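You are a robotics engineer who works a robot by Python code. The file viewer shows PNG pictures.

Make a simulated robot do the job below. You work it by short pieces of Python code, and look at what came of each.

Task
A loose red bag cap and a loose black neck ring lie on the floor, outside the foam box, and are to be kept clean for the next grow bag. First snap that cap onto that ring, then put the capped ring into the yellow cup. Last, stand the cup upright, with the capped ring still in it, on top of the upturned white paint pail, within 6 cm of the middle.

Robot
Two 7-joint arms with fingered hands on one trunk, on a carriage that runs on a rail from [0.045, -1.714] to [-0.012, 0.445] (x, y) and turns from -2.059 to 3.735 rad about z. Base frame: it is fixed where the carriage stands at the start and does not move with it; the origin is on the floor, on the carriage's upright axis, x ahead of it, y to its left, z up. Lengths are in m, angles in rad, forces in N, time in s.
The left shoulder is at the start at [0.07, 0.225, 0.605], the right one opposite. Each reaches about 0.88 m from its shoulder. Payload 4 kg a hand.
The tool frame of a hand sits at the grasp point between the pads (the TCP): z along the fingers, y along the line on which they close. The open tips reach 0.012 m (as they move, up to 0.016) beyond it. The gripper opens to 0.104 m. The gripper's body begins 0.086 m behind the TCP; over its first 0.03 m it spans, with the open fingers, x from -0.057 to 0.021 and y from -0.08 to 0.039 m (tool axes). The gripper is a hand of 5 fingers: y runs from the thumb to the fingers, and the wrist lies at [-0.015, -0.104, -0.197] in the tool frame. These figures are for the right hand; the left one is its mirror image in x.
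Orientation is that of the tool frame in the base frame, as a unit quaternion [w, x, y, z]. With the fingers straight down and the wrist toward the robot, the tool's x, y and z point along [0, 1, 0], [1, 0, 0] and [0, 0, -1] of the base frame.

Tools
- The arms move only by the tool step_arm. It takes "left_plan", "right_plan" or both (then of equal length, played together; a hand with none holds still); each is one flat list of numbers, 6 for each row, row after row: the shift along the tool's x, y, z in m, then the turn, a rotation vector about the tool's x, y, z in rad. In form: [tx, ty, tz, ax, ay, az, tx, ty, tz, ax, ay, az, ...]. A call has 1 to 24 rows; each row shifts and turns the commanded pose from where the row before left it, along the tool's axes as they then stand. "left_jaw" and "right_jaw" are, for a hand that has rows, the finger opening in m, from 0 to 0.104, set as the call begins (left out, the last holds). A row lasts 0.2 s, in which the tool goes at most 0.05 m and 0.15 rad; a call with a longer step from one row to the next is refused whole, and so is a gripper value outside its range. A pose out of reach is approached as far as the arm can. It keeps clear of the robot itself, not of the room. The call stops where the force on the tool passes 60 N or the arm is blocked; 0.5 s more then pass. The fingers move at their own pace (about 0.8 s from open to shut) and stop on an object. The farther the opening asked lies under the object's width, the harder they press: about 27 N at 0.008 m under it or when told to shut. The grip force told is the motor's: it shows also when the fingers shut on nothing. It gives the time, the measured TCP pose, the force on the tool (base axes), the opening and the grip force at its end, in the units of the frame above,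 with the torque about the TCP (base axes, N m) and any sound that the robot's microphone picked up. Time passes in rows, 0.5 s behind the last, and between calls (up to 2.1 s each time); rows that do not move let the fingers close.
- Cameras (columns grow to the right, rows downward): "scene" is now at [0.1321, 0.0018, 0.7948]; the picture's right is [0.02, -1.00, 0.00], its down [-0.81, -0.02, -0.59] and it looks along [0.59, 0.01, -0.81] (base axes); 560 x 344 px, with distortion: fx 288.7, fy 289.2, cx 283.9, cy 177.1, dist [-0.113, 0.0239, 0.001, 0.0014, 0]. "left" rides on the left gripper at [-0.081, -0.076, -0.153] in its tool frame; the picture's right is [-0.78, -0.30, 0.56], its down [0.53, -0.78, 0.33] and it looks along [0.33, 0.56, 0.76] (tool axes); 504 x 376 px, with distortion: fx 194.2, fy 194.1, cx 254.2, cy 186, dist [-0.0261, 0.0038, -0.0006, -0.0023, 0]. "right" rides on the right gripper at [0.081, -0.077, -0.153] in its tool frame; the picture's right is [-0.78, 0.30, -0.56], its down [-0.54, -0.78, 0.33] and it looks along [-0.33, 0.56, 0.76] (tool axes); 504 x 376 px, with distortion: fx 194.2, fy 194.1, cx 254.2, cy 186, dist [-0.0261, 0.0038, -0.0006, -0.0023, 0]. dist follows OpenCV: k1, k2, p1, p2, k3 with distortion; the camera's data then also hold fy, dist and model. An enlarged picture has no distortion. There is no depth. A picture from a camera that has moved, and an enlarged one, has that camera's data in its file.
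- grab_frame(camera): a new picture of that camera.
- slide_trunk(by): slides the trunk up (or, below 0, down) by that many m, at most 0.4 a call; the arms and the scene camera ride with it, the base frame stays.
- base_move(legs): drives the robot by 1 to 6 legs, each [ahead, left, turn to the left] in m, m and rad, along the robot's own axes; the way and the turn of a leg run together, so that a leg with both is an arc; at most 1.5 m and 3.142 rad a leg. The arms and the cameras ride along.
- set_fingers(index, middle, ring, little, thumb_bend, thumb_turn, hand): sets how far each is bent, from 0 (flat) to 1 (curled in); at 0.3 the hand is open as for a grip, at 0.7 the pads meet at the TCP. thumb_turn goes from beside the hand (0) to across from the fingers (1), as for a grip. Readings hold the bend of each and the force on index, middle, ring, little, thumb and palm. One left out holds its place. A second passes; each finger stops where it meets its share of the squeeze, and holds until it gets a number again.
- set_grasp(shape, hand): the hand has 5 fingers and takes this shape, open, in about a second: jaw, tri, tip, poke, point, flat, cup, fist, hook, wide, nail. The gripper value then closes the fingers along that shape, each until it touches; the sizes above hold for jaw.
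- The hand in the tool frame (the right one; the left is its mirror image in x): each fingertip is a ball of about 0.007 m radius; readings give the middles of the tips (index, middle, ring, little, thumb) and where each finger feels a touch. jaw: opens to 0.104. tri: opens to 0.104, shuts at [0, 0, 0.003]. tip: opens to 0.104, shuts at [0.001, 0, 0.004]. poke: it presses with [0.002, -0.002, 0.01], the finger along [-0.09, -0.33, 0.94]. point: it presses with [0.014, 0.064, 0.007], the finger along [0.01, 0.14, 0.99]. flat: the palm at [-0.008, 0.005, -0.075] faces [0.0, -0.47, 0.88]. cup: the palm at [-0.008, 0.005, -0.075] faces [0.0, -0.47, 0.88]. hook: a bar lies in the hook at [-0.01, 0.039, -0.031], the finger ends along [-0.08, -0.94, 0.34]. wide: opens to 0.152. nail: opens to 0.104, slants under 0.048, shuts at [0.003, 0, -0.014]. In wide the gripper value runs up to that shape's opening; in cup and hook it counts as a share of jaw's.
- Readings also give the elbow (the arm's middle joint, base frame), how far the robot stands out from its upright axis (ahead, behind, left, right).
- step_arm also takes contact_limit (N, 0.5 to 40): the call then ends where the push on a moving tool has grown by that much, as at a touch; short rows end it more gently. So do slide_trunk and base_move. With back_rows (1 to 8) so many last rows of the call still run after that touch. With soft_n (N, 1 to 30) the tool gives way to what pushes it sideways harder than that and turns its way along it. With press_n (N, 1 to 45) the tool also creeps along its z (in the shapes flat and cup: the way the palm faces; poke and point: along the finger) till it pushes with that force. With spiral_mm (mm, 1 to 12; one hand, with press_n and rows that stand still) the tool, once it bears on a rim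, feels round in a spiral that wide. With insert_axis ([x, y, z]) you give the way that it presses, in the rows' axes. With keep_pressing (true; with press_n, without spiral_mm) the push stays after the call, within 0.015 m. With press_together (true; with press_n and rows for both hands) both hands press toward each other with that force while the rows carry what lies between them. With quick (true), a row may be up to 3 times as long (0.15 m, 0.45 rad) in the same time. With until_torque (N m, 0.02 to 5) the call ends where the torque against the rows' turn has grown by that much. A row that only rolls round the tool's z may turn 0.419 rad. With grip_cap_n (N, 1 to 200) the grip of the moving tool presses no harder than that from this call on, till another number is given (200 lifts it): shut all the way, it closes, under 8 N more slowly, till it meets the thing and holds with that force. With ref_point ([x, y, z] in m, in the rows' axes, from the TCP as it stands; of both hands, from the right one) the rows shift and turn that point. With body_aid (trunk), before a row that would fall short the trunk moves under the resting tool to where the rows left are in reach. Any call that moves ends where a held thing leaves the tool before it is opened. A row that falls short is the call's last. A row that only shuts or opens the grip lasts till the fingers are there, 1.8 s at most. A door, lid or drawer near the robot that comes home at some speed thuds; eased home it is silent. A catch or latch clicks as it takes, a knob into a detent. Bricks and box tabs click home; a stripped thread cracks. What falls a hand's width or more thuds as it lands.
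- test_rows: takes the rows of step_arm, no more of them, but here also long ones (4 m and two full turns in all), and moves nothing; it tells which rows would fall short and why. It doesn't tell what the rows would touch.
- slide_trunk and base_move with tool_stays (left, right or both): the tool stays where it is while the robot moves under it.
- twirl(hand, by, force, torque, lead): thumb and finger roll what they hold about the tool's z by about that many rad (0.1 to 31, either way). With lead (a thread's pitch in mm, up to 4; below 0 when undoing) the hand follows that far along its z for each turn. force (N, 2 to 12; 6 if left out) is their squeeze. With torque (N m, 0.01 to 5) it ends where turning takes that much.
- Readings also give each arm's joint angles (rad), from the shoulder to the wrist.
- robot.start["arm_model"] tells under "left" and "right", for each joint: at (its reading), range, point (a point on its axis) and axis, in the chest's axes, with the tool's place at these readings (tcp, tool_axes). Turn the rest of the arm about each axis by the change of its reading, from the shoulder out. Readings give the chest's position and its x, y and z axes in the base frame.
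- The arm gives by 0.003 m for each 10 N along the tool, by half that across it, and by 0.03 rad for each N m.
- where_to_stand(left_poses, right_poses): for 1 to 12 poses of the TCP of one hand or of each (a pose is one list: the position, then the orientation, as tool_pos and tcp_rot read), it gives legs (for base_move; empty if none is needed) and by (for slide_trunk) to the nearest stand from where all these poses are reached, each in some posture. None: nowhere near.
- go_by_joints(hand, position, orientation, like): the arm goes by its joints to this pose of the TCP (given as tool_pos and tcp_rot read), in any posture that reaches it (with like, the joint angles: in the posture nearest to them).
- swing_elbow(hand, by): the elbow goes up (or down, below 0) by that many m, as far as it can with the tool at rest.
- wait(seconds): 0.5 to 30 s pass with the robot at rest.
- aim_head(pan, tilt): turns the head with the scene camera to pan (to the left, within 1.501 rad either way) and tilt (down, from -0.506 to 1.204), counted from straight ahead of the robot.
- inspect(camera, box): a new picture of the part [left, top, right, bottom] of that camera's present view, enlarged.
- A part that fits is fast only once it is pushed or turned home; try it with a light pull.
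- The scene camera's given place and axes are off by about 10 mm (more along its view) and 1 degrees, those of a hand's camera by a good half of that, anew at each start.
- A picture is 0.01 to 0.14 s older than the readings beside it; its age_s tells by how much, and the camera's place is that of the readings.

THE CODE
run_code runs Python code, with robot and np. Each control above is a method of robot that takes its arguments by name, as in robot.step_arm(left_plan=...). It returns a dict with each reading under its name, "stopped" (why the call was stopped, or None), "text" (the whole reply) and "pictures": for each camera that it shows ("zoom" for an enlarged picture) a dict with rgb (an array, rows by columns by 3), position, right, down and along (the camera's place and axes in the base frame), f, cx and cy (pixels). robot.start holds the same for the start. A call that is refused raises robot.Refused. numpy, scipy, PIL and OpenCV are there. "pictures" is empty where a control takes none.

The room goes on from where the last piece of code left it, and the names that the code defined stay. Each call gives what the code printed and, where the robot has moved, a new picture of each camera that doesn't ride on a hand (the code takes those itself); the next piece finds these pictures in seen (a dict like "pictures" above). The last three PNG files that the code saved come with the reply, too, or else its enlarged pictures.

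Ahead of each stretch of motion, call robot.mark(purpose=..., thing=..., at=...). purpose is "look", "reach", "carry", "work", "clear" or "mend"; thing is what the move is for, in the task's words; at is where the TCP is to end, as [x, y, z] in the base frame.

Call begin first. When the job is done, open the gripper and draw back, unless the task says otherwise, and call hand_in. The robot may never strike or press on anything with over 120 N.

Request:
begin()

```text
The code runs in /workdir/runs/start0.
clock: 0.0
left_tool_pos: [0.4989, 0.1717, 0.4445]
left_tcp_rot: [-0.001, 0.708, 0.706, 0.0]
left_contact_force: [0.3, 0.2, -0.5]
left_ft_torque: [0.0, -0.01, 0.03]
left_gripper_width: 0.1036
left_grasp_force: 0.0
left_shape: jaw
left_bend: [0.3, 0.3, 0.3, 0.3, 0.3, 0.97]
left_finger forces: [0.0, 0.0, 0.1, 0.0, 0.1, 0.0]
left_fingertips: [[-0.0059, 0.0583, 0.0036], [0.0107, 0.059, 0.0044], [0.0278, 0.0603, -0.0003], [0.0432, 0.0572, -0.0192], [0.0001, -0.0591, 0.0022]]
left_joint angles: [0.826, 0.548, -0.532, 2.222, 0.628, -2.009, 0.817]
left_elbow: [0.2988, 0.3958, 0.4186]
right_tool_pos: [0.4637, -0.1942, 0.4396]
right_tcp_rot: [0.0, 0.707, 0.707, 0.0]
right_contact_force: [0.0, 0.2, 0.4]
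right_ft_torque: [-0.04, 0.01, 0.0]
right_gripper_width: 0.1037
right_grasp_force: 0.1
right_shape: jaw
right_bend: [0.3, 0.3, 0.3, 0.3, 0.3, 0.97]
right_finger forces: [0.0, 0.0, 0.0, 0.1, 0.0, 0.0]
right_fingertips: [[0.0059, 0.0576, 0.0031], [-0.0104, 0.059, 0.0041], [-0.0279, 0.0594, 0.0001], [-0.0427, 0.057, -0.0183], [-0.0003, -0.0586, 0.0018]]
right_joint angles: [0.759, 0.661, -0.48, 2.353, 0.714, -2.009, 0.867]
right_elbow: [0.272, -0.4249, 0.4166]
trunk travel left (down, up): [-0.1, 0.84]
robot x, y, heading: [0.0017, 0.003, 0.002]
stands out: [0.576, 0.228, 0.668, 1.938]
chest position: [-0.0009, -0.0004, 0.6052]
chest axes: [[1.0, 0.0, 0.0], [0.0, 1.0, 0.0], [0.0, 0.0, 1.0]]
head pan, tilt: [0.023, 0.941]
at 0 s; pictures: scene
```

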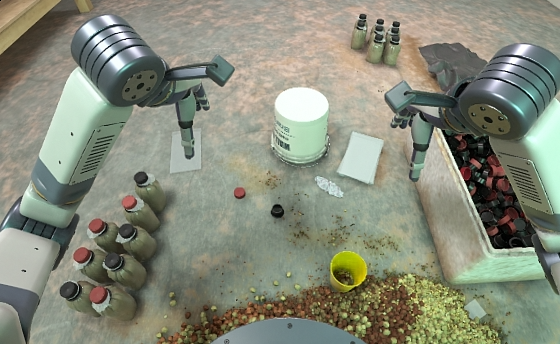

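```python
s=robot.start
print(s.keys())
for k,v in s.items():
    if k not in('pictures','text'): print(k, v)
p=s['pictures']['scene']
print({k:v for k,v in p.items() if k!='rgb'})
from PIL import Image
Image.fromarray(p['rgb']).resize((1680,1032),Image.LANCZOS).save('s0.png')
z=robot.inspect(camera='scene',box=[215,170,305,230])
print(z.keys()); print({k:v for k,v in z['pictures']['zoom'].items() if k!='rgb'}, z['pictures']['zoom']['rgb'].shape)
Image.fromarray(z['pictures']['zoom']['rgb']).save('z1.png')
z2=robot.inspect(camera='scene',box=[305,235,395,305])
Image.fromarray(z2['pictures']['zoom']['rgb']).save('z2.png')
```

```text
dict_keys(['stopped', 'text', 'clock', 'left_tool_pos', 'left_tcp_rot', 'left_contact_force', 'left_ft_torque', 'left_gripper_width', 'left_grasp_force', 'left_shape', 'left_bend', 'left_finger forces', 'left_fingertips', 'left_joint angles', 'left_elbow', 'right_tool_pos', 'right_tcp_rot', 'right_contact_force', 'right_ft_torque', 'right_gripper_width', 'right_grasp_force', 'right_shape', 'right_bend', 'right_finger forces', 'right_fingertips', 'right_joint angles', 'right_elbow', 'trunk travel left (down, up)', 'robot x, y, heading', 'stands out', 'chest position', 'chest axes', 'head pan, tilt', 'pictures', 'arm_model'])
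stopped None
clock 0.0
left_tool_pos [0.4989, 0.1717, 0.4445]
left_tcp_rot [-0.001, 0.708, 0.706, 0.0]
left_contact_force [0.3, 0.2, -0.5]
left_ft_torque [0.0, -0.01, 0.03]
left_gripper_width 0.1036
left_grasp_force 0.0
left_shape jaw
left_bend [0.3, 0.3, 0.3, 0.3, 0.3, 0.97]
left_finger forces [0.0, 0.0, 0.1, 0.0, 0.1, 0.0]
left_fingertips [[-0.0059, 0.0583, 0.0036], [0.0107, 0.059, 0.0044], [0.0278, 0.0603, -0.0003], [0.0432, 0.0572, -0.0192], [0.0001, -0.0591, 0.0022]]
left_joint angles [0.826, 0.548, -0.532, 2.222, 0.628, -2.009, 0.817]
left_elbow [0.2988, 0.3958, 0.4186]
right_tool_pos [0.4637, -0.1942, 0.4396]
right_tcp_rot [0.0, 0.707, 0.707, 0.0]
right_contact_force [0.0, 0.2, 0.4]
right_ft_torque [-0.04, 0.01, 0.0]
right_gripper_width 0.1037
right_grasp_force 0.1
right_shape jaw
right_bend [0.3, 0.3, 0.3, 0.3, 0.3, 0.97]
right_finger forces [0.0, 0.0, 0.0, 0.1, 0.0, 0.0]
right_fingertips [[0.0059, 0.0576, 0.0031], [-0.0104, 0.059, 0.0041], [-0.0279, 0.0594, 0.0001], [-0.0427, 0.057, -0.0183], [-0.0003, -0.0586, 0.0018]]
right_joint angles [0.759, 0.661, -0.48, 2.353, 0.714, -2.009, 0.867]
right_elbow [0.272, -0.4249, 0.4166]
trunk travel left (down, up) [-0.1, 0.84]
robot x, y, heading [0.0017, 0.003, 0.002]
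stands out [0.576, 0.228, 0.668, 1.938]
chest position [-0.0009, -0.0004, 0.6052]
chest axes [[1.0, 0.0, 0.0], [0.0, 1.0, 0.0], [0.0, 0.0, 1.0]]
head pan, tilt [0.023, 0.941]
arm_model {'left': {'at': [0.82606, 0.54838, -0.53285, 2.22128, 0.62902, -2.00852, 0.81769], 'range': [[-1.15192, 2.96706], [-0.40143, 2.56563], [-2.56563, 2.56563], [0.03491, 2.51327], [-2.86234, 2.86234], [-2.00713, 2.00713], [-3.00197, 3.00197]], 'point': [[0.07, 0.155, 0.0], [0.07, 0.225, 0.0], [0.134, 0.2782, -0.059], [0.2989, 0.3936, -0.1876], [0.3429, 0.329, -0.1184], [0.395, 0.1852, 0.0364], [0.4281, 0.1852, -0.0075]], 'axis': [[0.0, -1.0, 0.0], [0.6777, 0.0, 0.7353], [-0.6275, -0.5214, 0.5783], [-0.0141, -0.735, -0.6779], [-0.2395, 0.6607, -0.7114], [-0.5826, -0.684, -0.4391], [-0.6019, 0.0, 0.7986]], 'slides': [False, False, False, False, False, False, False], 'tcp': [0.4994, 0.1702, -0.1608], 'tool_axes': [[0.0, 1.0, 0.0], [1.0, 0.0, 0.0001], [0.0001, 0.0, -1.0]]}, 'right': {'at': [0.75869, 0.66078, -0.48049, 2.35288, 0.71367, -2.00818, 0.8683], 'range': [[-1.15192, 2.96706], [-0.40143, 2.56563], [-2.56563, 2.56563], [0.03491, 2.51327], [-2.86234, 2.86234], [-2.00713, 2.00713], [-3.00197, 3.00197]], 'point': [[0.07, -0.155, 0.0], [0.07, -0.225, 0.0], [0.1254, -0.2876, -0.0584], [0.2714, -0.4264, -0.1867], [0.3127, -0.3591, -0.1185], [0.3589, -0.2087, 0.0318], [0.392, -0.2087, -0.0121]], 'axis': [[0.0, -1.0, 0.0], [-0.7258, 0.0, -0.6879], [0.5431, -0.6138, -0.573], [-0.0389, -0.7001, 0.713], [0.2123, 0.6915, 0.6905], [0.6098, -0.6459, 0.4593], [0.6018, 0.0002, -0.7987]], 'slides': [False, False, False, False, False, False, False], 'tcp': [0.4633, -0.1936, -0.1655], 'tool_axes': [[-0.0004, 1.0, 0.0], [1.0, 0.0004, -0.0001], [-0.0001, 0.0, -1.0]]}}
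{'position': array([0.1321, 0.0018, 0.7948]), 'right': array([ 0.022 , -0.9998,  0.    ]), 'down': array([-0.8079, -0.0178, -0.5891]), 'along': array([ 0.5889,  0.0129, -0.8081]), 'f': 288.7, 'cx': 283.9, 'cy': 177.1, 'fy': 289.2, 'dist': array([-0.113 ,  0.0239,  0.001 ,  0.0014,  0.    ]), 'model': 'radial', 'age_s': 0.048}
dict_keys(['stopped', 'text', '5.68 times; it has an f, cx and cy of its own', 'pictures'])
{'position': array([0.1321, 0.0018, 0.7948]), 'right': array([ 0.022 , -0.9998,  0.    ]), 'down': array([-0.8079, -0.0178, -0.5891]), 'along': array([ 0.5889,  0.0129, -0.8081]), 'f': 1640.5, 'cx': 417.7, 'cy': 40.6, 'age_s': 0.026} (344, 560, 3)
at 3 s; pictures: s0.png, z1.png, z2.png
```

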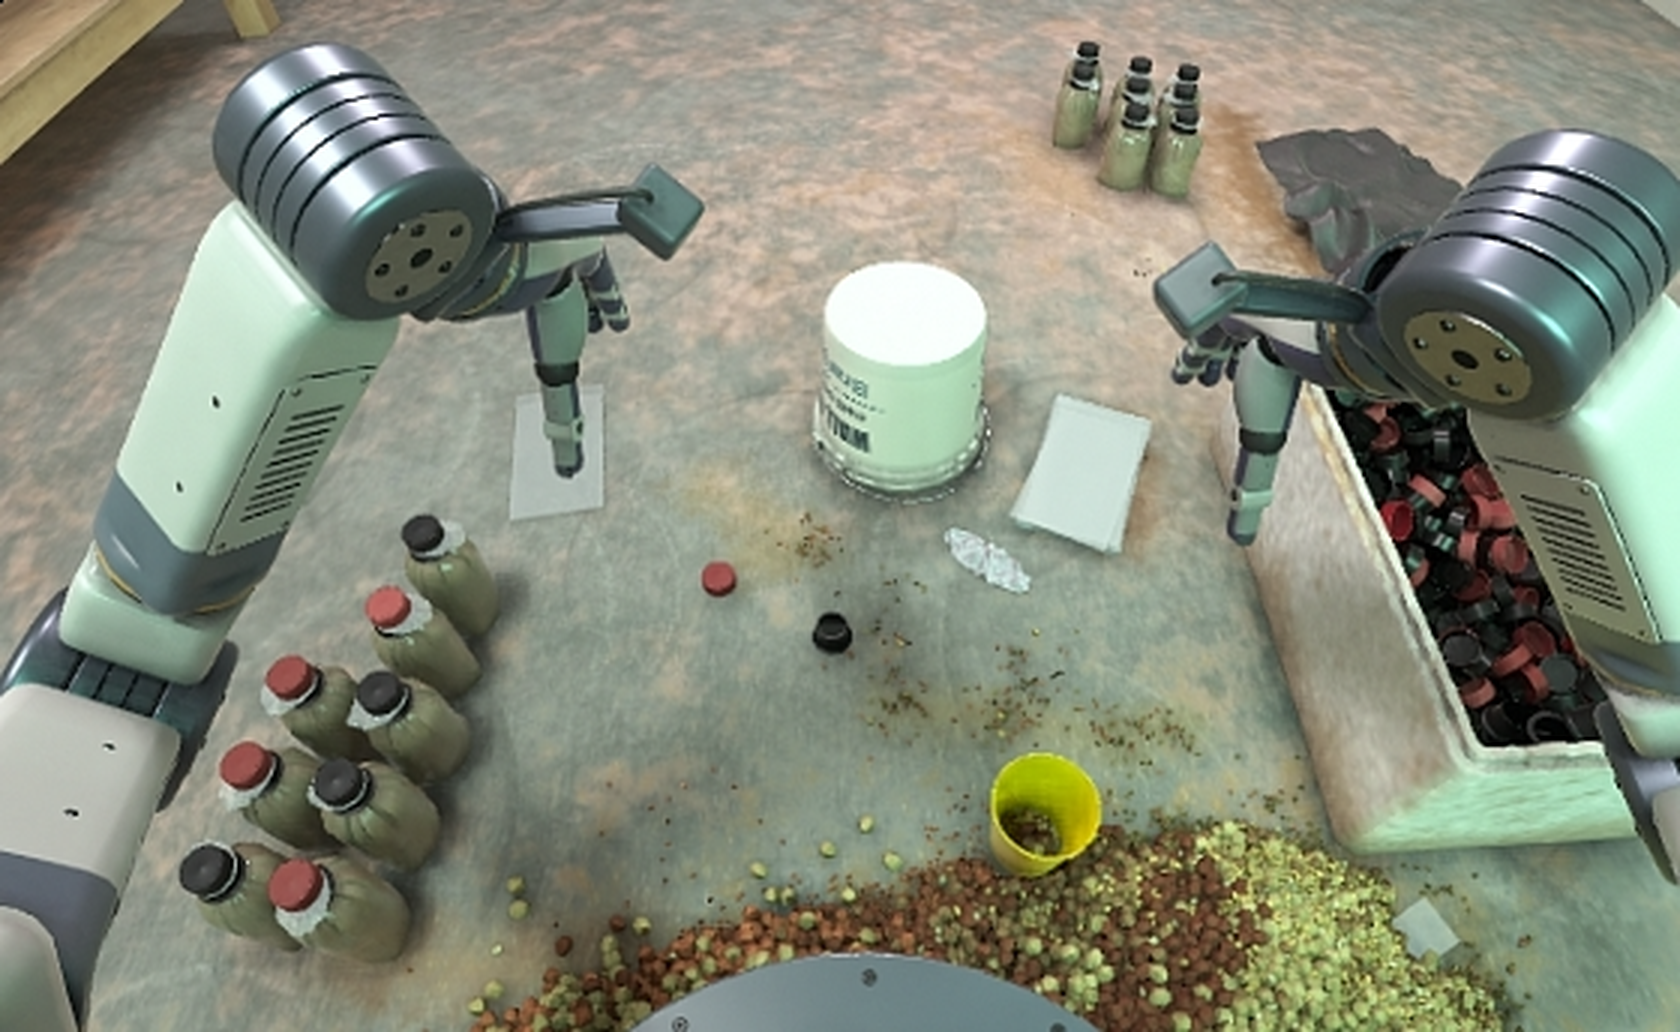

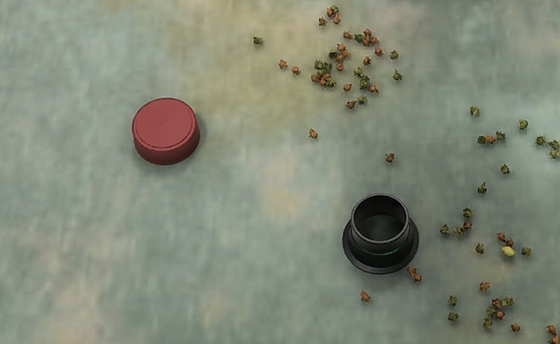

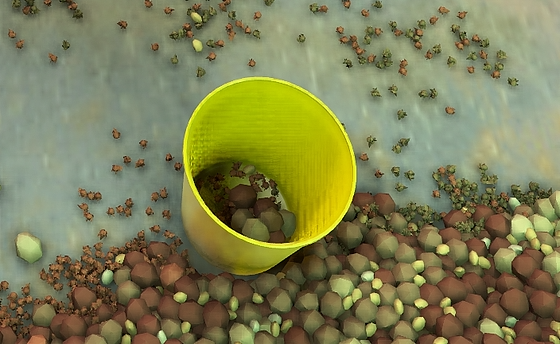

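```python
import cv2
from scipy.spatial.transform import Rotation as Rot
def zoom(cam,box,name=None,scale=2):
    z=robot.inspect(camera=cam,box=box)['pictures']['zoom']
    if name:
        im=Image.fromarray(z['rgb']); im.resize((im.width*scale,im.height*scale),Image.LANCZOS).save(name)
    return z
def ray(p,u,v):
    if 'dist' in p and p.get('dist') is not None:
        K=np.array([[p['f'],0,p['cx']],[0,p.get('fy',p['f']),p['cy']],[0,0,1]])
        x,y=cv2.undistortPoints(np.array([[[u,v]]],float),K,np.array(p['dist'],float))[0,0]
    else:
        x=(u-p['cx'])/p['f']; y=(v-p['cy'])/p['f']
    d=np.array(p['along'])+x*np.array(p['right'])+y*np.array(p['down'])
    return np.array(p['position']),d/np.linalg.norm(d)
def onz(p,u,v,z):
    o,d=ray(p,u,v); return o+d*(z-o[2])/d[2]
def proj(p,P):
    P=np.atleast_2d(P)-np.array(p['position'])
    c=np.stack([P@p['right'],P@p['down'],P@p['along']],1)
    x=c[:,0]/c[:,2]; y=c[:,1]/c[:,2]
    if 'dist' in p and p.get('dist') is not None:
        k1,k2,p1,p2,k3=p['dist']; r2=x*x+y*y; k=1+k1*r2+k2*r2*r2+k3*r2**3
        x,y=x*k+2*p1*x*y+p2*(r2+2*x*x), y*k+p1*(r2+2*y*y)+2*p2*x*y
    return np.stack([p['cx']+p['f']*x,p['cy']+p.get('fy',p['f'])*y],1)
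zc=zoom('scene',[220,180,260,206],'a.png')
zr=zoom('scene',[258,198,298,224],'b.png')
zp=zoom('scene',[240,80,365,172],'c.png')
for q in (zc,zr,zp): print({k:v for k,v in q.items() if k in('f','cx','cy')})
```

```text
{'f': 3796.2, 'cx': 860.5, 'cy': -38.5}
{'f': 3796.2, 'cx': 358.1, 'cy': -274.3}
{'f': 1054.7, 'cx': 210.3, 'cy': 362.1}
at 6 s; pictures: a.png, b.png, c.png
```

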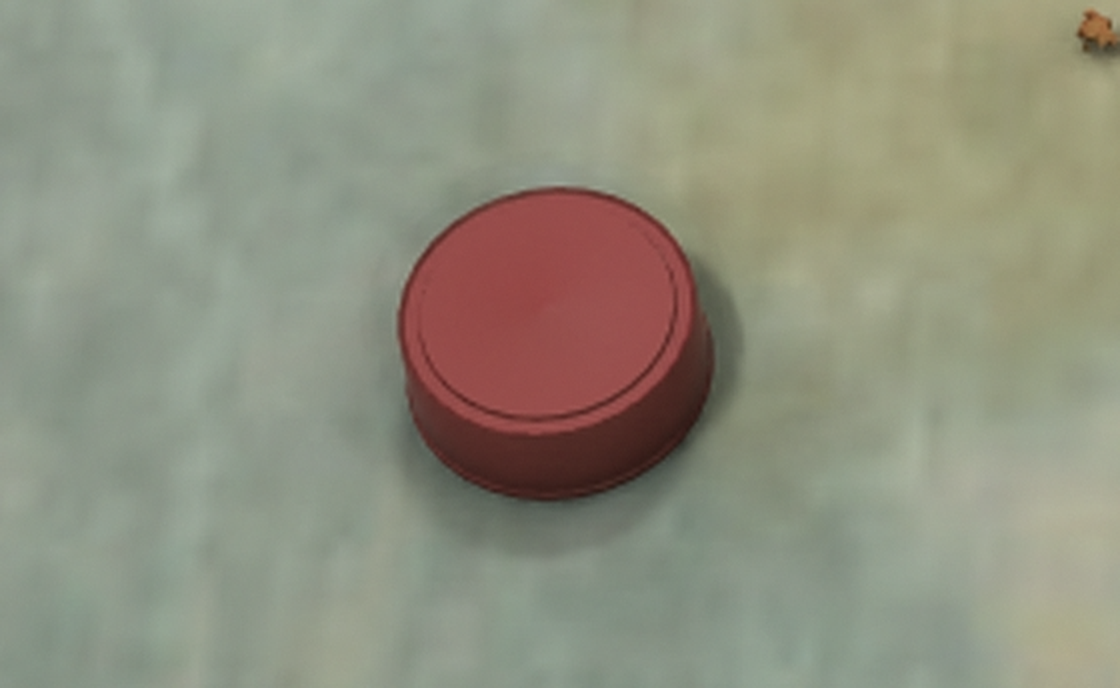

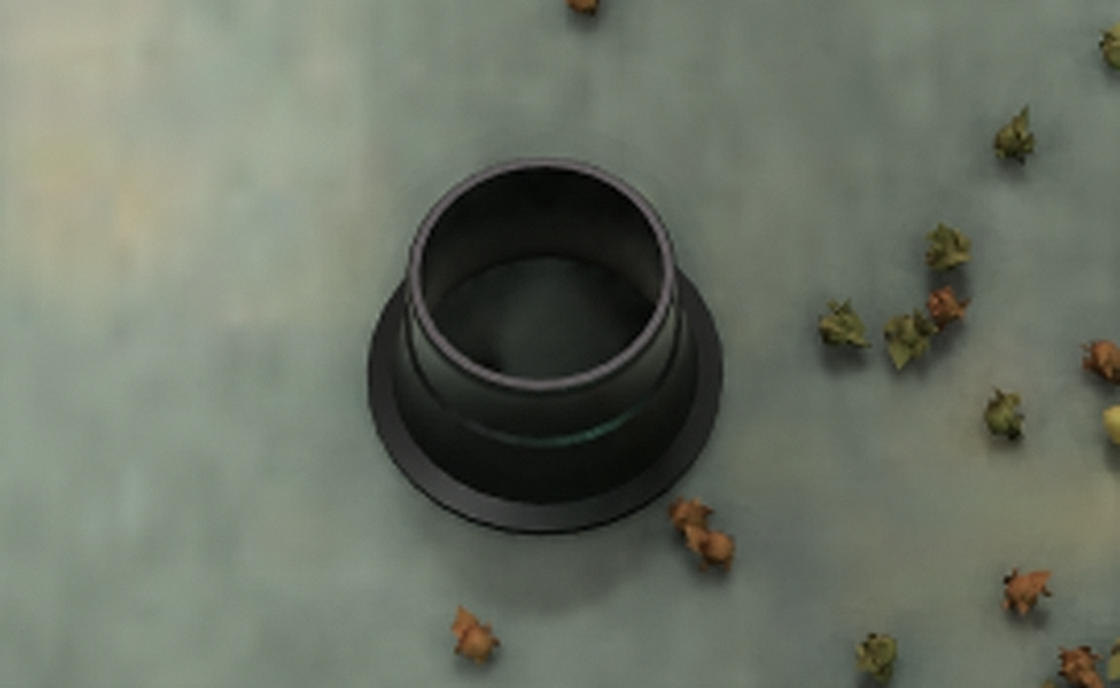

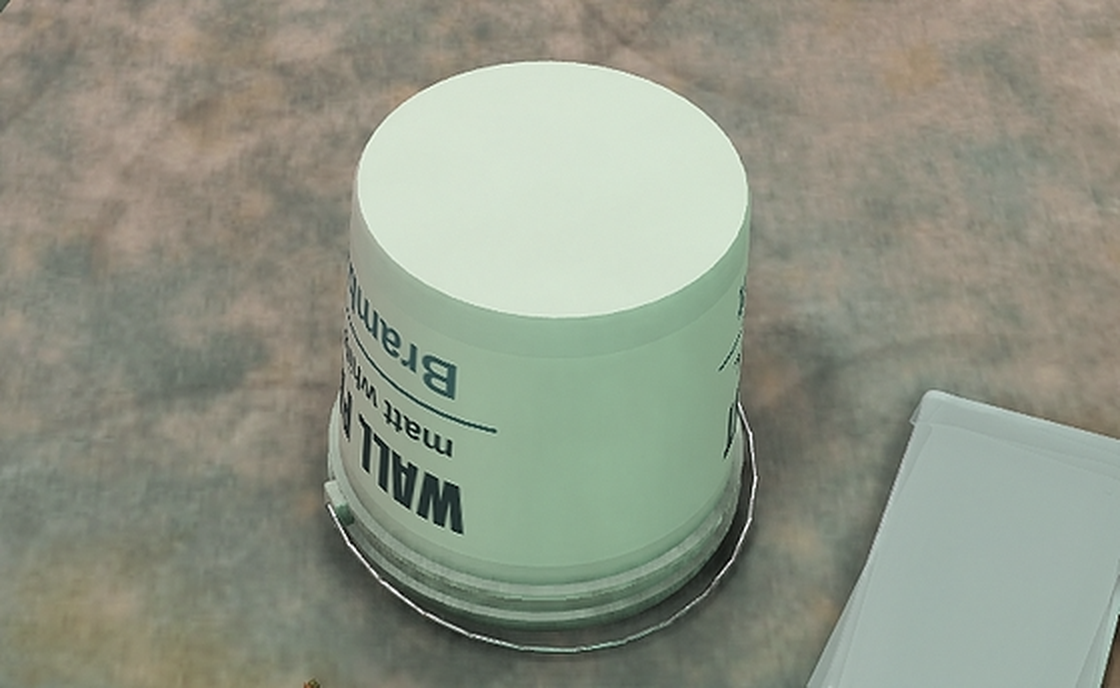

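```python
def grab(cam,name=None,scale=2):
    z=robot.grab_frame(camera=cam)['pictures'][cam]
    if name:
        im=Image.fromarray(z['rgb']); im.resize((im.width*scale,im.height*scale),Image.LANCZOS).save(name)
    return z
L0=grab('left','a.png'); R0=grab('right','b.png')
for q in (L0,R0): print({k:v for k,v in q.items() if k!='rgb'})
print('cap top',onz(zc,548/2,310/2,0.017))
print('ring top',onz(zr,541/2,273/2,0.03), 'ring base',onz(zr,545/2,378/2,0.001))
zcup=zoom('scene',[315,240,385,300],'c.png')
print({k:v for k,v in zcup.items() if k in('f','cx','cy')})
```

```text
{'position': array([0.4228, 0.0898, 0.5963]), 'right': array([-0.2961, -0.7759, -0.557 ]), 'down': array([-0.7766,  0.5352, -0.3325]), 'along': array([ 0.5561,  0.3341, -0.7611]), 'f': 194.2, 'cx': 254.2, 'cy': 186.0, 'fy': 194.1, 'dist': array([-0.0261,  0.0038, -0.0006, -0.0023,  0.    ]), 'model': 'radial', 'age_s': 0.021}
{'position': array([ 0.387 , -0.1132,  0.5927]), 'right': array([ 0.2959, -0.7754,  0.5578]), 'down': array([-0.7765, -0.5353, -0.3323]), 'along': array([ 0.5563, -0.3349, -0.7605]), 'f': 194.2, 'cx': 254.2, 'cy': 186.0, 'fy': 194.1, 'dist': array([-0.0261,  0.0038, -0.0006, -0.0023,  0.    ]), 'model': 'radial', 'age_s': 0.03}
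cap top [0.63724109 0.15627688 0.017     ]
ring top [0.57155626 0.03166474 0.03      ] ring base [0.57392887 0.031813   0.001     ]
{'f': 1560.1, 'cx': -86.4, 'cy': -341.2}
at 10 s; pictures: a.png, b.png, c.png
```

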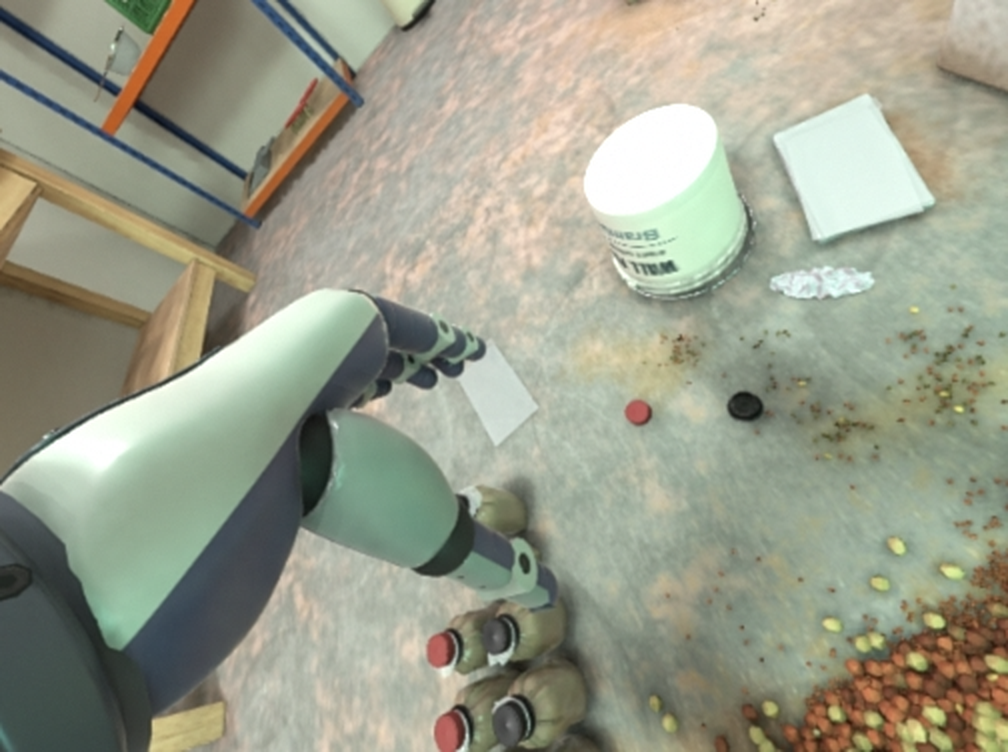

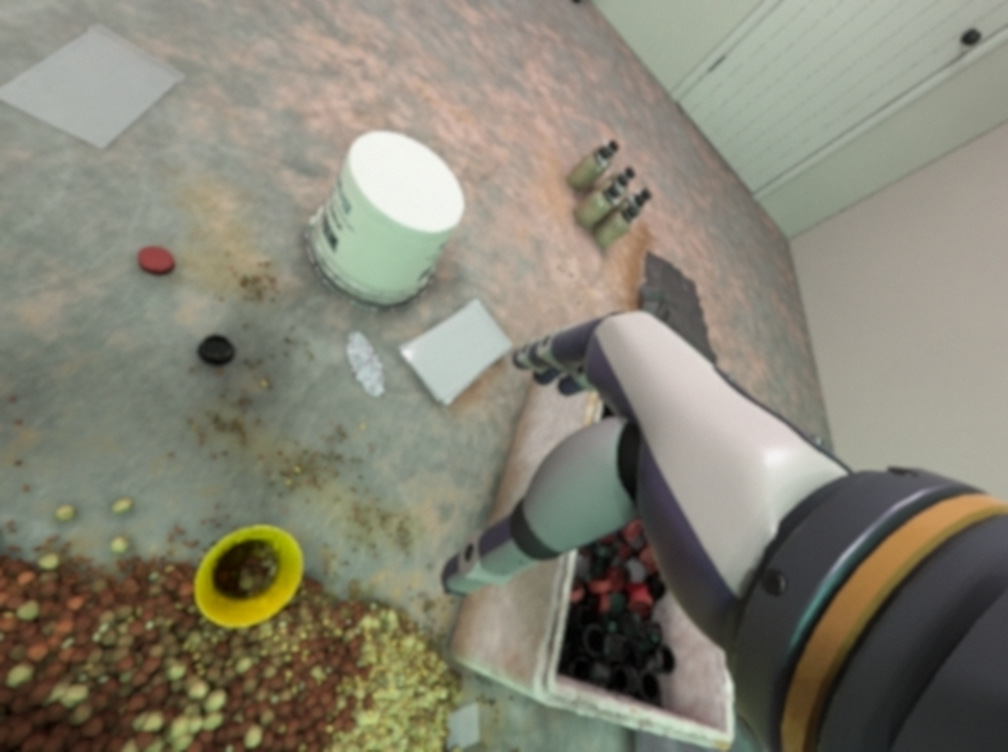

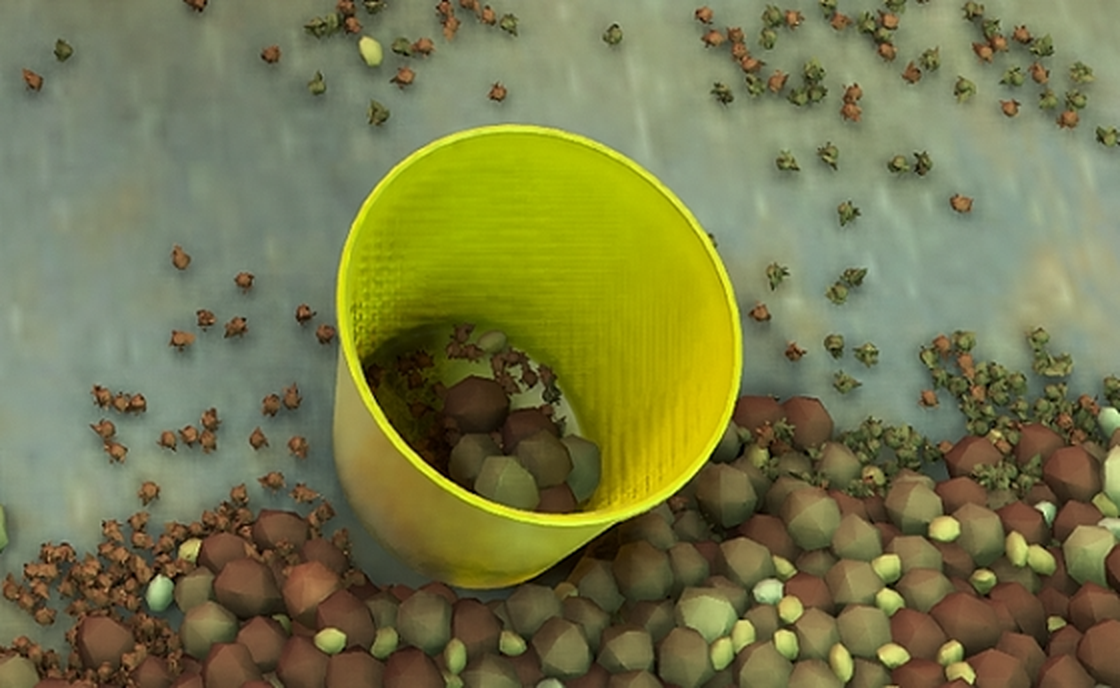

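```python
Lc=zoom('left',[300,185,392,225],'a.png')
Rc=zoom('right',[55,110,135,190],'b.png')
Rcup=zoom('right',[85,250,165,325],'c.png')
for q in (Lc,Rc,Rcup): print({k:v for k,v in q.items() if k in('f','cx','cy')},q['rgb'].shape)
```

```text
{'f': 1036.4, 'cx': -245.5, 'cy': 84.8} (376, 504, 3)
{'f': 894.0, 'cx': 994.8, 'cy': 357.0} (376, 504, 3)
{'f': 934.1, 'cx': 883.3, 'cy': -310.2} (376, 504, 3)
at 13 s; pictures: a.png, b.png, c.png
```

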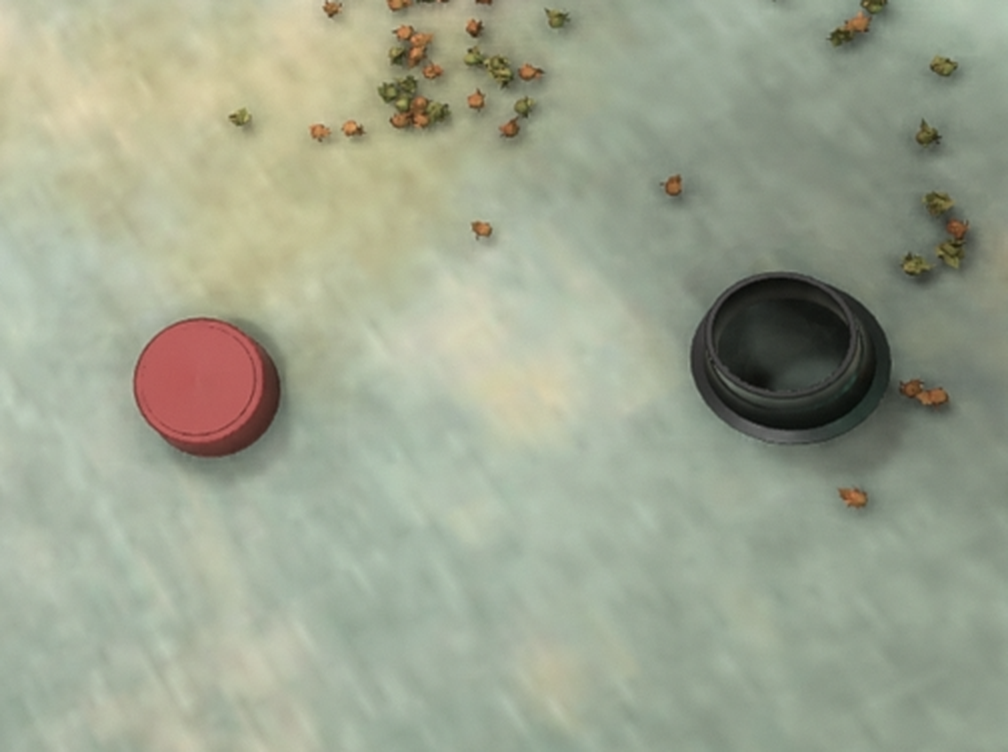

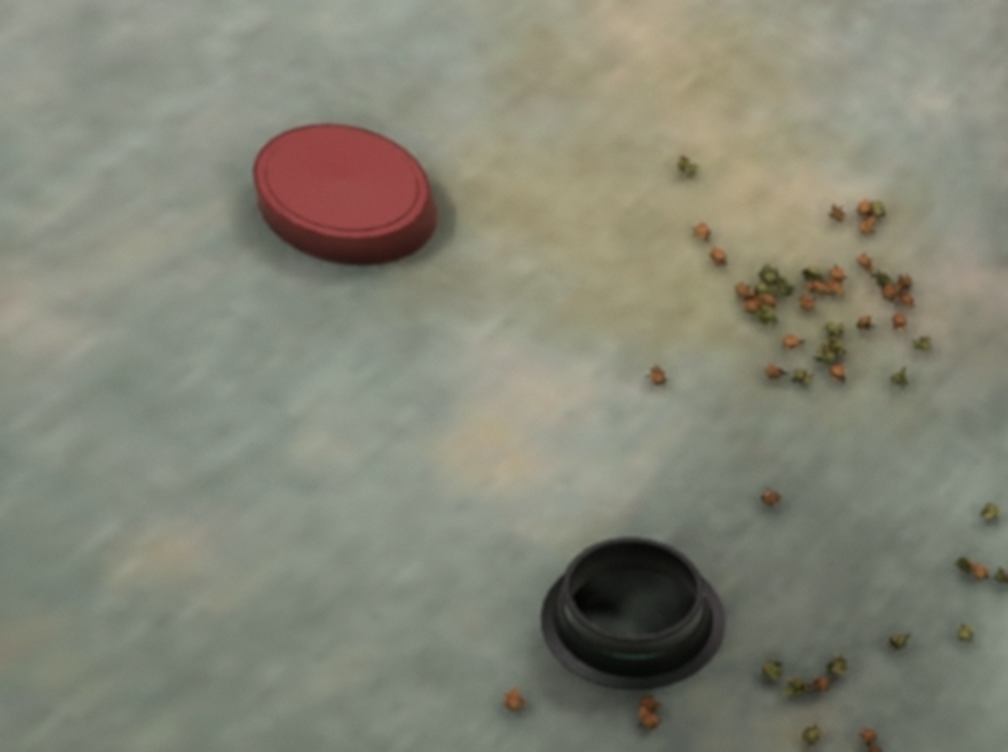

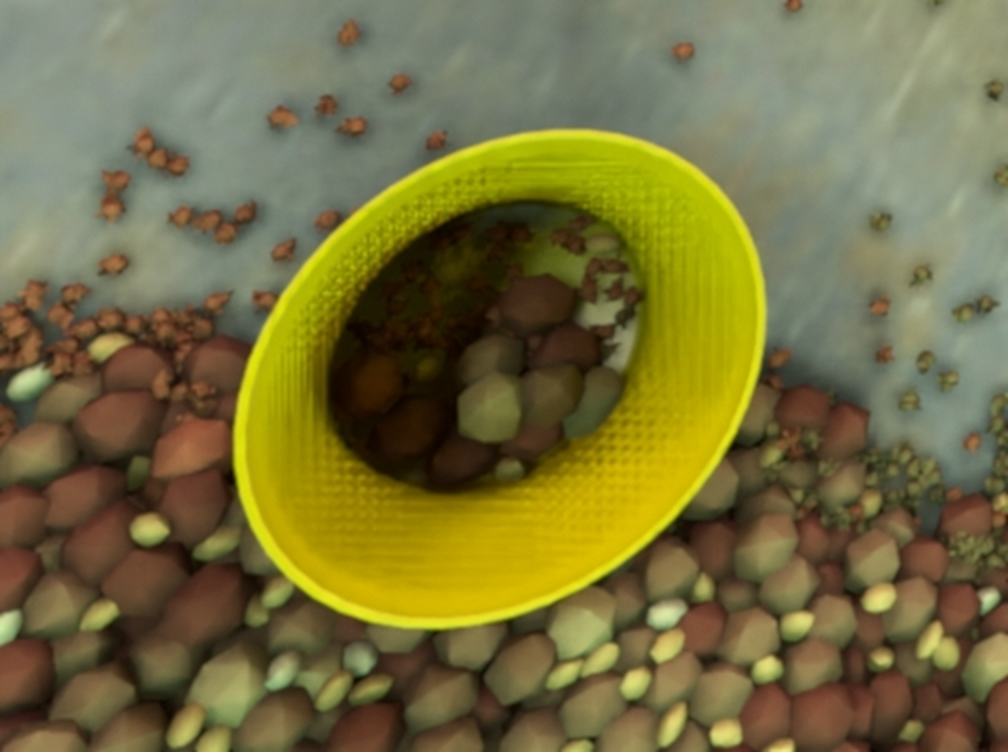

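```python
from scipy.optimize import least_squares
def fitc(p,pts,z,s=2):
    P=np.array([onz(p,(u+0.5)/s-0.5,(v+0.5)/s-0.5,z) for u,v in pts])[:,:2]
    r=least_squares(lambda q:np.hypot(*(P-q[:2]).T)-q[2],[*P.mean(0),0.02])
    return np.round(r.x,4),np.round(np.abs(r.fun).max(),4)
def tri(obs):
    A=np.zeros((3,3));b=np.zeros(3)
    rs=[ray(p,u,v) for p,u,v in obs]
    for o,d in rs:
        M=np.eye(3)-np.outer(d,d);A+=M;b+=M@o
    X=np.linalg.solve(A,b)
    return np.round(X,4),[round(float(np.linalg.norm(np.cross(X-o,d))),4) for o,d in rs]
print('cap top',tri([(zc,274,155),(Lc,99.5,190),(Rc,171,90)]))
print('ring top',tri([(zr,270.5,137),(Lc,391,166.5),(Rc,316,294)]))
print('crumb',tri([(zr,237,318),(Lc,426.5,248.5),(Rc,257,350)]))
for z in (0.014,0.017,0.02):
    print('cap top',z,fitc(zc,[(399,320),(697,300),(560,187),(535,434)],z))
print('cap bot',fitc(zc,[(545,500),(714,355),(410,400),(460,476),(660,462)],0))
for z in (0.024,0.027,0.03):
    print('ring top',z,fitc(zr,[(409,275),(675,270),(542,157),(541,391)],z))
print('flange',fitc(zr,[(367,378),(724,372),(543,533),(420,490),(660,497)],0.001))
print('L cap',fitc(Lc,[(134,382),(264,380),(200,318),(197,442)],0.017))
print('L ring',fitc(Lc,[(705,337),(860,335),(781,271),(785,396)],0.027),fitc(Lc,[(690,358),(891,360),(792,444)],0.001))
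print('R cap',fitc(Rc,[(253,170),(432,195),(330,124),(355,237)],0.017))
print('R ring',fitc(Rc,[(564,588),(702,590),(632,537),(632,640)],0.027),fitc(Rc,[(541,620),(725,618),(635,689)],0.001))
cup_s=[(337,300),(742,360),(510,125),(565,526),(390,175),(680,205),(400,445),(690,475)]
cup_r=[(234,445),(766,305),(575,128),(430,630),(320,250),(700,170),(680,515),(290,580)]
for z in (0.09,0.1,0.11,0.12,0.13):
    print('cup',z,fitc(zcup,cup_s,z),fitc(Rcup,cup_r,z))
print('cup base',fitc(zcup,[(334,440),(360,525),(420,575),(490,589),(550,570)],0))
for z in (0.16,0.18,0.2,0.22):
    print('pail',z,fitc(zp,[(357,185),(748,190),(552,61),(555,317)],z), fitc(L0,[(585,183),(719,132),(680,104),(620,215)],z),fitc(R0,[(347,157),(464,205),(385,131),(430,234)],z))
print('pail base',fitc(zp,[(329,450),(350,535),(450,607),(550,626),(660,596),(735,510)],0.0))
```

```text
cap top (array([ 0.6579,  0.1671, -0.0171]), [0.0043, 0.0044, 0.0031])
ring top (array([0.5862, 0.0351, 0.0019]), [0.0026, 0.0024, 0.0025])
crumb (array([ 0.5492,  0.0426, -0.0208]), [0.0032, 0.0028, 0.0019])
cap top 0.014 (array([0.6394, 0.1569, 0.0181]), np.float64(0.0001))
cap top 0.017 (array([0.6374, 0.1563, 0.0181]), np.float64(0.0001))
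cap top 0.02 (array([0.6355, 0.1557, 0.018 ]), np.float64(0.0001))
cap bot (array([0.6394, 0.157 , 0.0189]), np.float64(0.0001))
ring top 0.024 (array([0.5751, 0.0318, 0.0156]), np.float64(0.0001))
ring top 0.027 (array([0.5734, 0.0317, 0.0155]), np.float64(0.0001))
ring top 0.03 (array([0.5717, 0.0316, 0.0154]), np.float64(0.0001))
flange (array([0.5745, 0.0318, 0.0212]), np.float64(0.0001))
L cap (array([0.6471, 0.1669, 0.0183]), np.float64(0.0001))
L ring (array([0.5809, 0.0395, 0.0159]), np.float64(0.0002)) (array([0.5814, 0.0397, 0.0217]), np.float64(0.0))
R cap (array([0.6399, 0.1508, 0.0179]), np.float64(0.0003))
R ring (array([0.5756, 0.0287, 0.0151]), np.float64(0.0001)) (array([0.5764, 0.0294, 0.0208]), np.float64(0.0))
cup 0.09 (array([ 0.369 , -0.1542,  0.0452]), np.float64(0.0006)) (array([ 0.3672, -0.1516,  0.0454]), np.float64(0.0003))
cup 0.1 (array([ 0.3657, -0.152 ,  0.0445]), np.float64(0.0006)) (array([ 0.3675, -0.1509,  0.0445]), np.float64(0.0003))
cup 0.11 (array([ 0.3623, -0.1498,  0.0439]), np.float64(0.0006)) (array([ 0.3679, -0.1501,  0.0436]), np.float64(0.0003))
cup 0.12 (array([ 0.3589, -0.1476,  0.0432]), np.float64(0.0005)) (array([ 0.3683, -0.1493,  0.0427]), np.float64(0.0003))
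cup 0.13 (array([ 0.3556, -0.1453,  0.0426]), np.float64(0.0005)) (array([ 0.3687, -0.1486,  0.0418]), np.float64(0.0003))
cup base (array([ 0.3651, -0.1521,  0.0328]), np.float64(0.0003))
pail 0.16 (array([ 0.9038, -0.0414,  0.0893]), np.float64(0.0002)) (array([ 0.9192, -0.0462,  0.0963]), np.float64(0.0002)) (array([ 0.8939, -0.0387,  0.0916]), np.float64(0.0001))
pail 0.18 (array([ 0.8795, -0.04  ,  0.0865]), np.float64(0.0002)) (array([ 0.8964, -0.04  ,  0.0919]), np.float64(0.0002)) (array([ 0.8705, -0.0421,  0.0874]), np.float64(0.0001))
pail 0.2 (array([ 0.8551, -0.0386,  0.0837]), np.float64(0.0001)) (array([ 0.8737, -0.0337,  0.0875]), np.float64(0.0002)) (array([ 0.8471, -0.0456,  0.0832]), np.float64(0.0001))
pail 0.22 (array([ 0.8308, -0.0373,  0.0809]), np.float64(0.0001)) (array([ 0.8509, -0.0275,  0.0831]), np.float64(0.0002)) (array([ 0.8236, -0.049 ,  0.0789]), np.float64(0.0001))
pail base (array([ 0.878 , -0.0398,  0.1054]), np.float64(0.0012))
at 13 s; pictures: none, as the robot has not moved
```

```python
R0m=np.array([[0,1,0],[1,0,0],[0,0,-1.]])
def Rdown(yaw,tilt=0,roll=0):
    # tilt>0: fingers lean forward (about tool x); roll about tool y
    return Rot.from_euler('z',yaw).as_matrix()@R0m@Rot.from_euler('x',-tilt).as_matrix()@Rot.from_euler('y',roll).as_matrix()
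def quat(R):
    q=Rot.from_matrix(R).as_quat(); return [float(q[3]),float(q[0]),float(q[1]),float(q[2])]
def q2R(q): return Rot.from_quat([q[1],q[2],q[3],q[0]]).as_matrix()
def pose(p,R): return [float(v) for v in p]+quat(R)
print(Rdown(0,0.3))
cap=np.array([0.642,0.158]);ring=np.array([0.577,0.033]);cup=np.array([0.366,-0.151]);pail=np.array([0.878,-0.04])
def ws(**k):
    r=robot.where_to_stand(**k); print(r['text'])
for y in (0.3,0.6):
    ws(right_poses=[pose([*cap,0.016],Rdown(y)),pose([*ring,0.03],Rdown(y)),pose([*cup,0.07],Rdown(y)),pose([*cup,0.16],Rdown(y))])
    ws(right_poses=[pose([*cap,0.016],Rdown(y)),pose([*ring,0.03],Rdown(y)),pose([*cup,0.07],Rdown(y)),pose([*cup,0.16],Rdown(y)),pose([*pail,0.26],Rdown(0.15)),pose([*pail,0.33],Rdown(0.15))])
ws(left_poses=[pose([*cap,0.016],Rdown(-0.3)),pose([*ring,0.03],Rdown(-0.3)),pose([*cup,0.07],Rdown(-0.8)),pose([*cup,0.16],Rdown(-0.8))])
ws(right_poses=[pose([*pail,0.26],Rdown(0.15)),pose([*pail,0.33],Rdown(0.15))])
ws(left_poses=[pose([*pail,0.26],Rdown(-0.3)),pose([*pail,0.33],Rdown(-0.3))])
print('box',onz(p,1480/3,745/3,0.25),onz(p,1345/3,850/3,0),onz(p,1480/3,745/3,0.2))
```

```text
[[ 0.          0.95533649  0.29552021]
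 [ 1.          0.          0.        ]
 [ 0.          0.29552021 -0.95533649]]
legs: [[-0.0046, 0.1755, 0.0], [0.0, 0.0, 0.262]]
by: -0.1
legs: [[0.0, 0.0, 1.047]]
by: 0.0
legs: [[-0.0023, 0.0887, 0.0], [0.0, 0.0, 0.524]]
by: -0.1
legs: [[-0.0007, 0.0256, 0.0], [0.0, 0.0, 1.047]]
by: -0.1
legs: [[0.0, 0.0, -0.262]]
by: -0.1
legs: [[0.0, 0.0, 1.047]]
by: -0.1
legs: [[0.0005, -0.0197, 0.0], [0.0, 0.0, -1.047]]
by: -0.1
box [ 0.35533958 -0.43065669  0.25      ] [ 0.35516286 -0.45253191  0.        ] [ 0.3758278  -0.47034618  0.2       ]
at 17 s; pictures: scene
```

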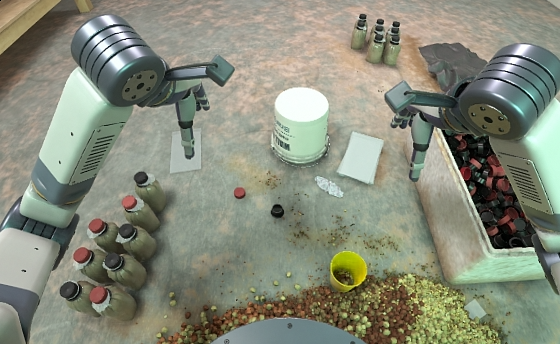

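```python
AM=robot.start['arm_model']
def fk(hand,q,full=False):
    m=AM[hand]; R=np.eye(3); t=np.zeros(3); pts=[]
    for i in range(7):
        a=np.array(m['axis'][i]);a/=np.linalg.norm(a);pt=np.array(m['point'][i])
        pts.append(R@pt+t)
        Ri=Rot.from_rotvec(a*(q[i]-m['at'][i])).as_matrix()
        t=R@(pt-Ri@pt)+t; R=R@Ri
    P=R@np.array(m['tcp'])+t; Rt=R@np.array(m['tool_axes']).T
    return (P,Rt,np.array(pts)) if full else (P,Rt)
def ik(hand,P,R,stand,q0=None):
    bx,by,h,cz=stand; Rb=Rot.from_euler('z',h).as_matrix()
    Pc=Rb.T@(np.array(P)-[bx,by,cz]); Rc=Rb.T@R
    m=AM[hand]; lo,hi=np.array(m['range']).T; mid=(lo+hi)/2
    q0=np.clip(m['at'] if q0 is None else q0,lo+1e-3,hi-1e-3)
    def f(q):
        p_,r_=fk(hand,q)
        return np.r_[(p_-Pc)*100,Rot.from_matrix(r_@Rc.T).as_rotvec()*20,0.1*((q-mid)/(hi-mid))**3,0.02*(q-q0)]
    r=least_squares(f,q0,bounds=(lo,hi))
    p_,r_,pts=fk(hand,r.x,True)
    return r.x,np.linalg.norm(p_-Pc),np.linalg.norm(Rot.from_matrix(r_@Rc.T).as_rotvec()),(Rb@pts.T).T+[bx,by,cz]
np.set_printoptions(precision=4,suppress=True,linewidth=160)
_,_,pts=fk('right',AM['right']['at'],True); print(np.linalg.norm(np.diff(pts,axis=0),axis=1))
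for stand in [(0,0,0.6,0.505),(0,0.08,0.6,0.505),(0,0,0.8,0.505),(0,0.05,0.8,0.505),(0,0,1.05,0.505)]:
    print(stand)
    for nm,P,R in [('cap',[*cap,0.016],Rdown(0.55)),('ring',[*ring,0.025],Rdown(0.55)),('cup',[*cup,0.07],Rdown(0.4)),('cuphi',[*cup,0.16],Rdown(0.4)),('pail',[*pail,0.26],Rdown(0.15)),('pailhi',[*pail,0.33],Rdown(0.15)),('pail t',[*pail,0.26],Rdown(0.15,0.3))]:
        q,e,er,pts=ik('right',P,R,stand)
        print('  ',nm,np.round(q,2),round(e,4),round(er,3),pts[3].round(2))
```

```text
[0.07   0.102  0.2388 0.1043 0.2176 0.055 ]
(0, 0, 0.6, 0.505)
   cap [ 0.54  0.56 -0.81  1.4   0.34 -0.96  0.74] 0.0 0.0 [ 0.42 -0.19  0.26]
   ring [ 0.2   0.89 -0.69  1.83  0.32 -0.93  0.88] 0.0 0.0 [ 0.38 -0.33  0.29]
   cup [-0.1   1.55 -1.29  2.45 -0.52 -1.09  2.04] 0.0 0.0 [ 0.38 -0.42  0.48]
   cuphi [ 0.71  1.91 -1.98  2.51 -0.62 -0.65  2.12] 0.0361 0.155 [ 0.31 -0.45  0.57]
   pail [ 1.09  0.85 -0.75  1.    0.79 -1.16  0.45] 0.0 0.0 [ 0.5  -0.23  0.41]
   pailhi [ 1.27  0.88 -0.87  1.01  0.87 -1.26  0.45] 0.0 0.0 [ 0.51 -0.23  0.45]
   pail t [ 0.79  0.9  -0.53  1.3   0.49 -0.97  0.66] 0.0 0.0 [ 0.47 -0.27  0.36]
(0, 0.08, 0.6, 0.505)
   cap [ 0.39  0.73 -0.7   1.54  0.41 -0.91  0.7 ] 0.0 0.0 [ 0.4  -0.18  0.27]
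   ring [ 0.06  1.13 -0.67  1.88  0.35 -0.74  0.99] 0.0 0.0 [ 0.38 -0.3   0.35]
   cup [-0.06  1.72 -1.53  2.36 -0.82 -0.97  2.37] 0.0 0.0 [ 0.38 -0.34  0.54]
   cuphi [ 0.56  2.11 -1.98  2.51 -0.88 -0.62  2.33] 0.0107 0.051 [ 0.28 -0.37  0.64]
   pail [ 0.99  0.98 -0.66  1.03  0.88 -1.13  0.34] 0.0 0.0 [ 0.49 -0.2   0.41]
   pailhi [ 1.19  1.02 -0.79  1.04  0.95 -1.24  0.34] 0.0 0.0 [ 0.49 -0.2   0.45]
   pail t [ 0.64  1.04 -0.4   1.32  0.64 -0.89  0.55] 0.0 0.0 [ 0.45 -0.24  0.37]
(0, 0, 0.8, 0.505)
   cap [ 0.32  0.79 -0.64  1.56  0.34 -0.95  0.87] 0.0 0.0 [ 0.44 -0.2   0.27]
   ring [-0.01  1.2  -0.68  1.93  0.22 -0.82  1.3 ] 0.0 0.0 [ 0.44 -0.31  0.37]
   cup [-0.2   1.6  -1.48  2.44 -0.74 -1.25  2.38] 0.0 0.0 [ 0.45 -0.34  0.49]
   cuphi [ 0.59  2.   -2.24  2.51 -1.06 -0.89  2.52] 0.0288 0.138 [ 0.38 -0.38  0.6 ]
   pail [ 0.81  1.19 -0.6   1.18  0.92 -1.13  0.54] 0.0 0.0 [ 0.51 -0.25  0.42]
   pailhi [ 1.05  1.24 -0.73  1.19  0.97 -1.25  0.52] 0.0 0.0 [ 0.52 -0.24  0.46]
   pail t [ 0.36  1.24 -0.27  1.44  0.61 -0.9   0.83] 0.0 0.0 [ 0.48 -0.29  0.4 ]
(0, 0.05, 0.8, 0.505)
   cap [ 0.2   0.9  -0.58  1.64  0.38 -0.89  0.89] 0.0 0.0 [ 0.44 -0.19  0.29]
   ring [-0.02  1.38 -0.82  1.95  0.11 -0.69  1.55] 0.0 0.0 [ 0.46 -0.28  0.43]
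   cup [-0.21  1.67 -1.61  2.36 -0.9  -1.22  2.56] 0.0 0.0 [ 0.46 -0.29  0.52]
   cuphi [ 0.23  2.01 -2.07  2.51 -1.14 -1.02  2.66] 0.0117 0.058 [ 0.41 -0.3   0.63]
   pail [ 0.66  1.28 -0.48  1.19  1.01 -1.08  0.47] 0.0 0.0 [ 0.5  -0.22  0.43]
   pailhi [ 0.91  1.33 -0.62  1.2   1.05 -1.21  0.44] 0.0 0.0 [ 0.5  -0.22  0.46]
   pail t [ 0.12  1.1   0.18  1.45  0.61 -0.94  0.56] 0.0 0.0 [ 0.45 -0.24  0.36]
(0, 0, 1.05, 0.505)
   cap [-0.03  1.14 -0.51  1.71  0.34 -0.82  1.26] 0.0 0.0 [ 0.5  -0.19  0.35]
   ring [ 0.05  1.57 -1.14  2.01 -0.15 -0.74  2.12] 0.0 0.0 [ 0.53 -0.21  0.49]
   cup [-0.39  1.54 -1.62  2.37 -0.89 -1.49  2.71] 0.0 0.0 [ 0.52 -0.23  0.48]
   cuphi [-0.09  1.77 -2.1   2.51 -1.15 -1.5   2.81] 0.0121 0.061 [ 0.52 -0.22  0.56]
   pail [-0.1   1.12  0.64  1.3   0.74 -1.29  0.35] 0.0 0.0 [ 0.5  -0.2   0.37]
   pailhi [-0.09  1.23  0.68  1.31  0.82 -1.4   0.36] 0.0 0.0 [ 0.51 -0.21  0.4 ]
   pail t [-0.06  0.81  0.84  1.54  0.42 -1.14  0.24] 0.0 0.0 [ 0.45 -0.18  0.28]
at 17 s; pictures: none, as the robot has not moved
```

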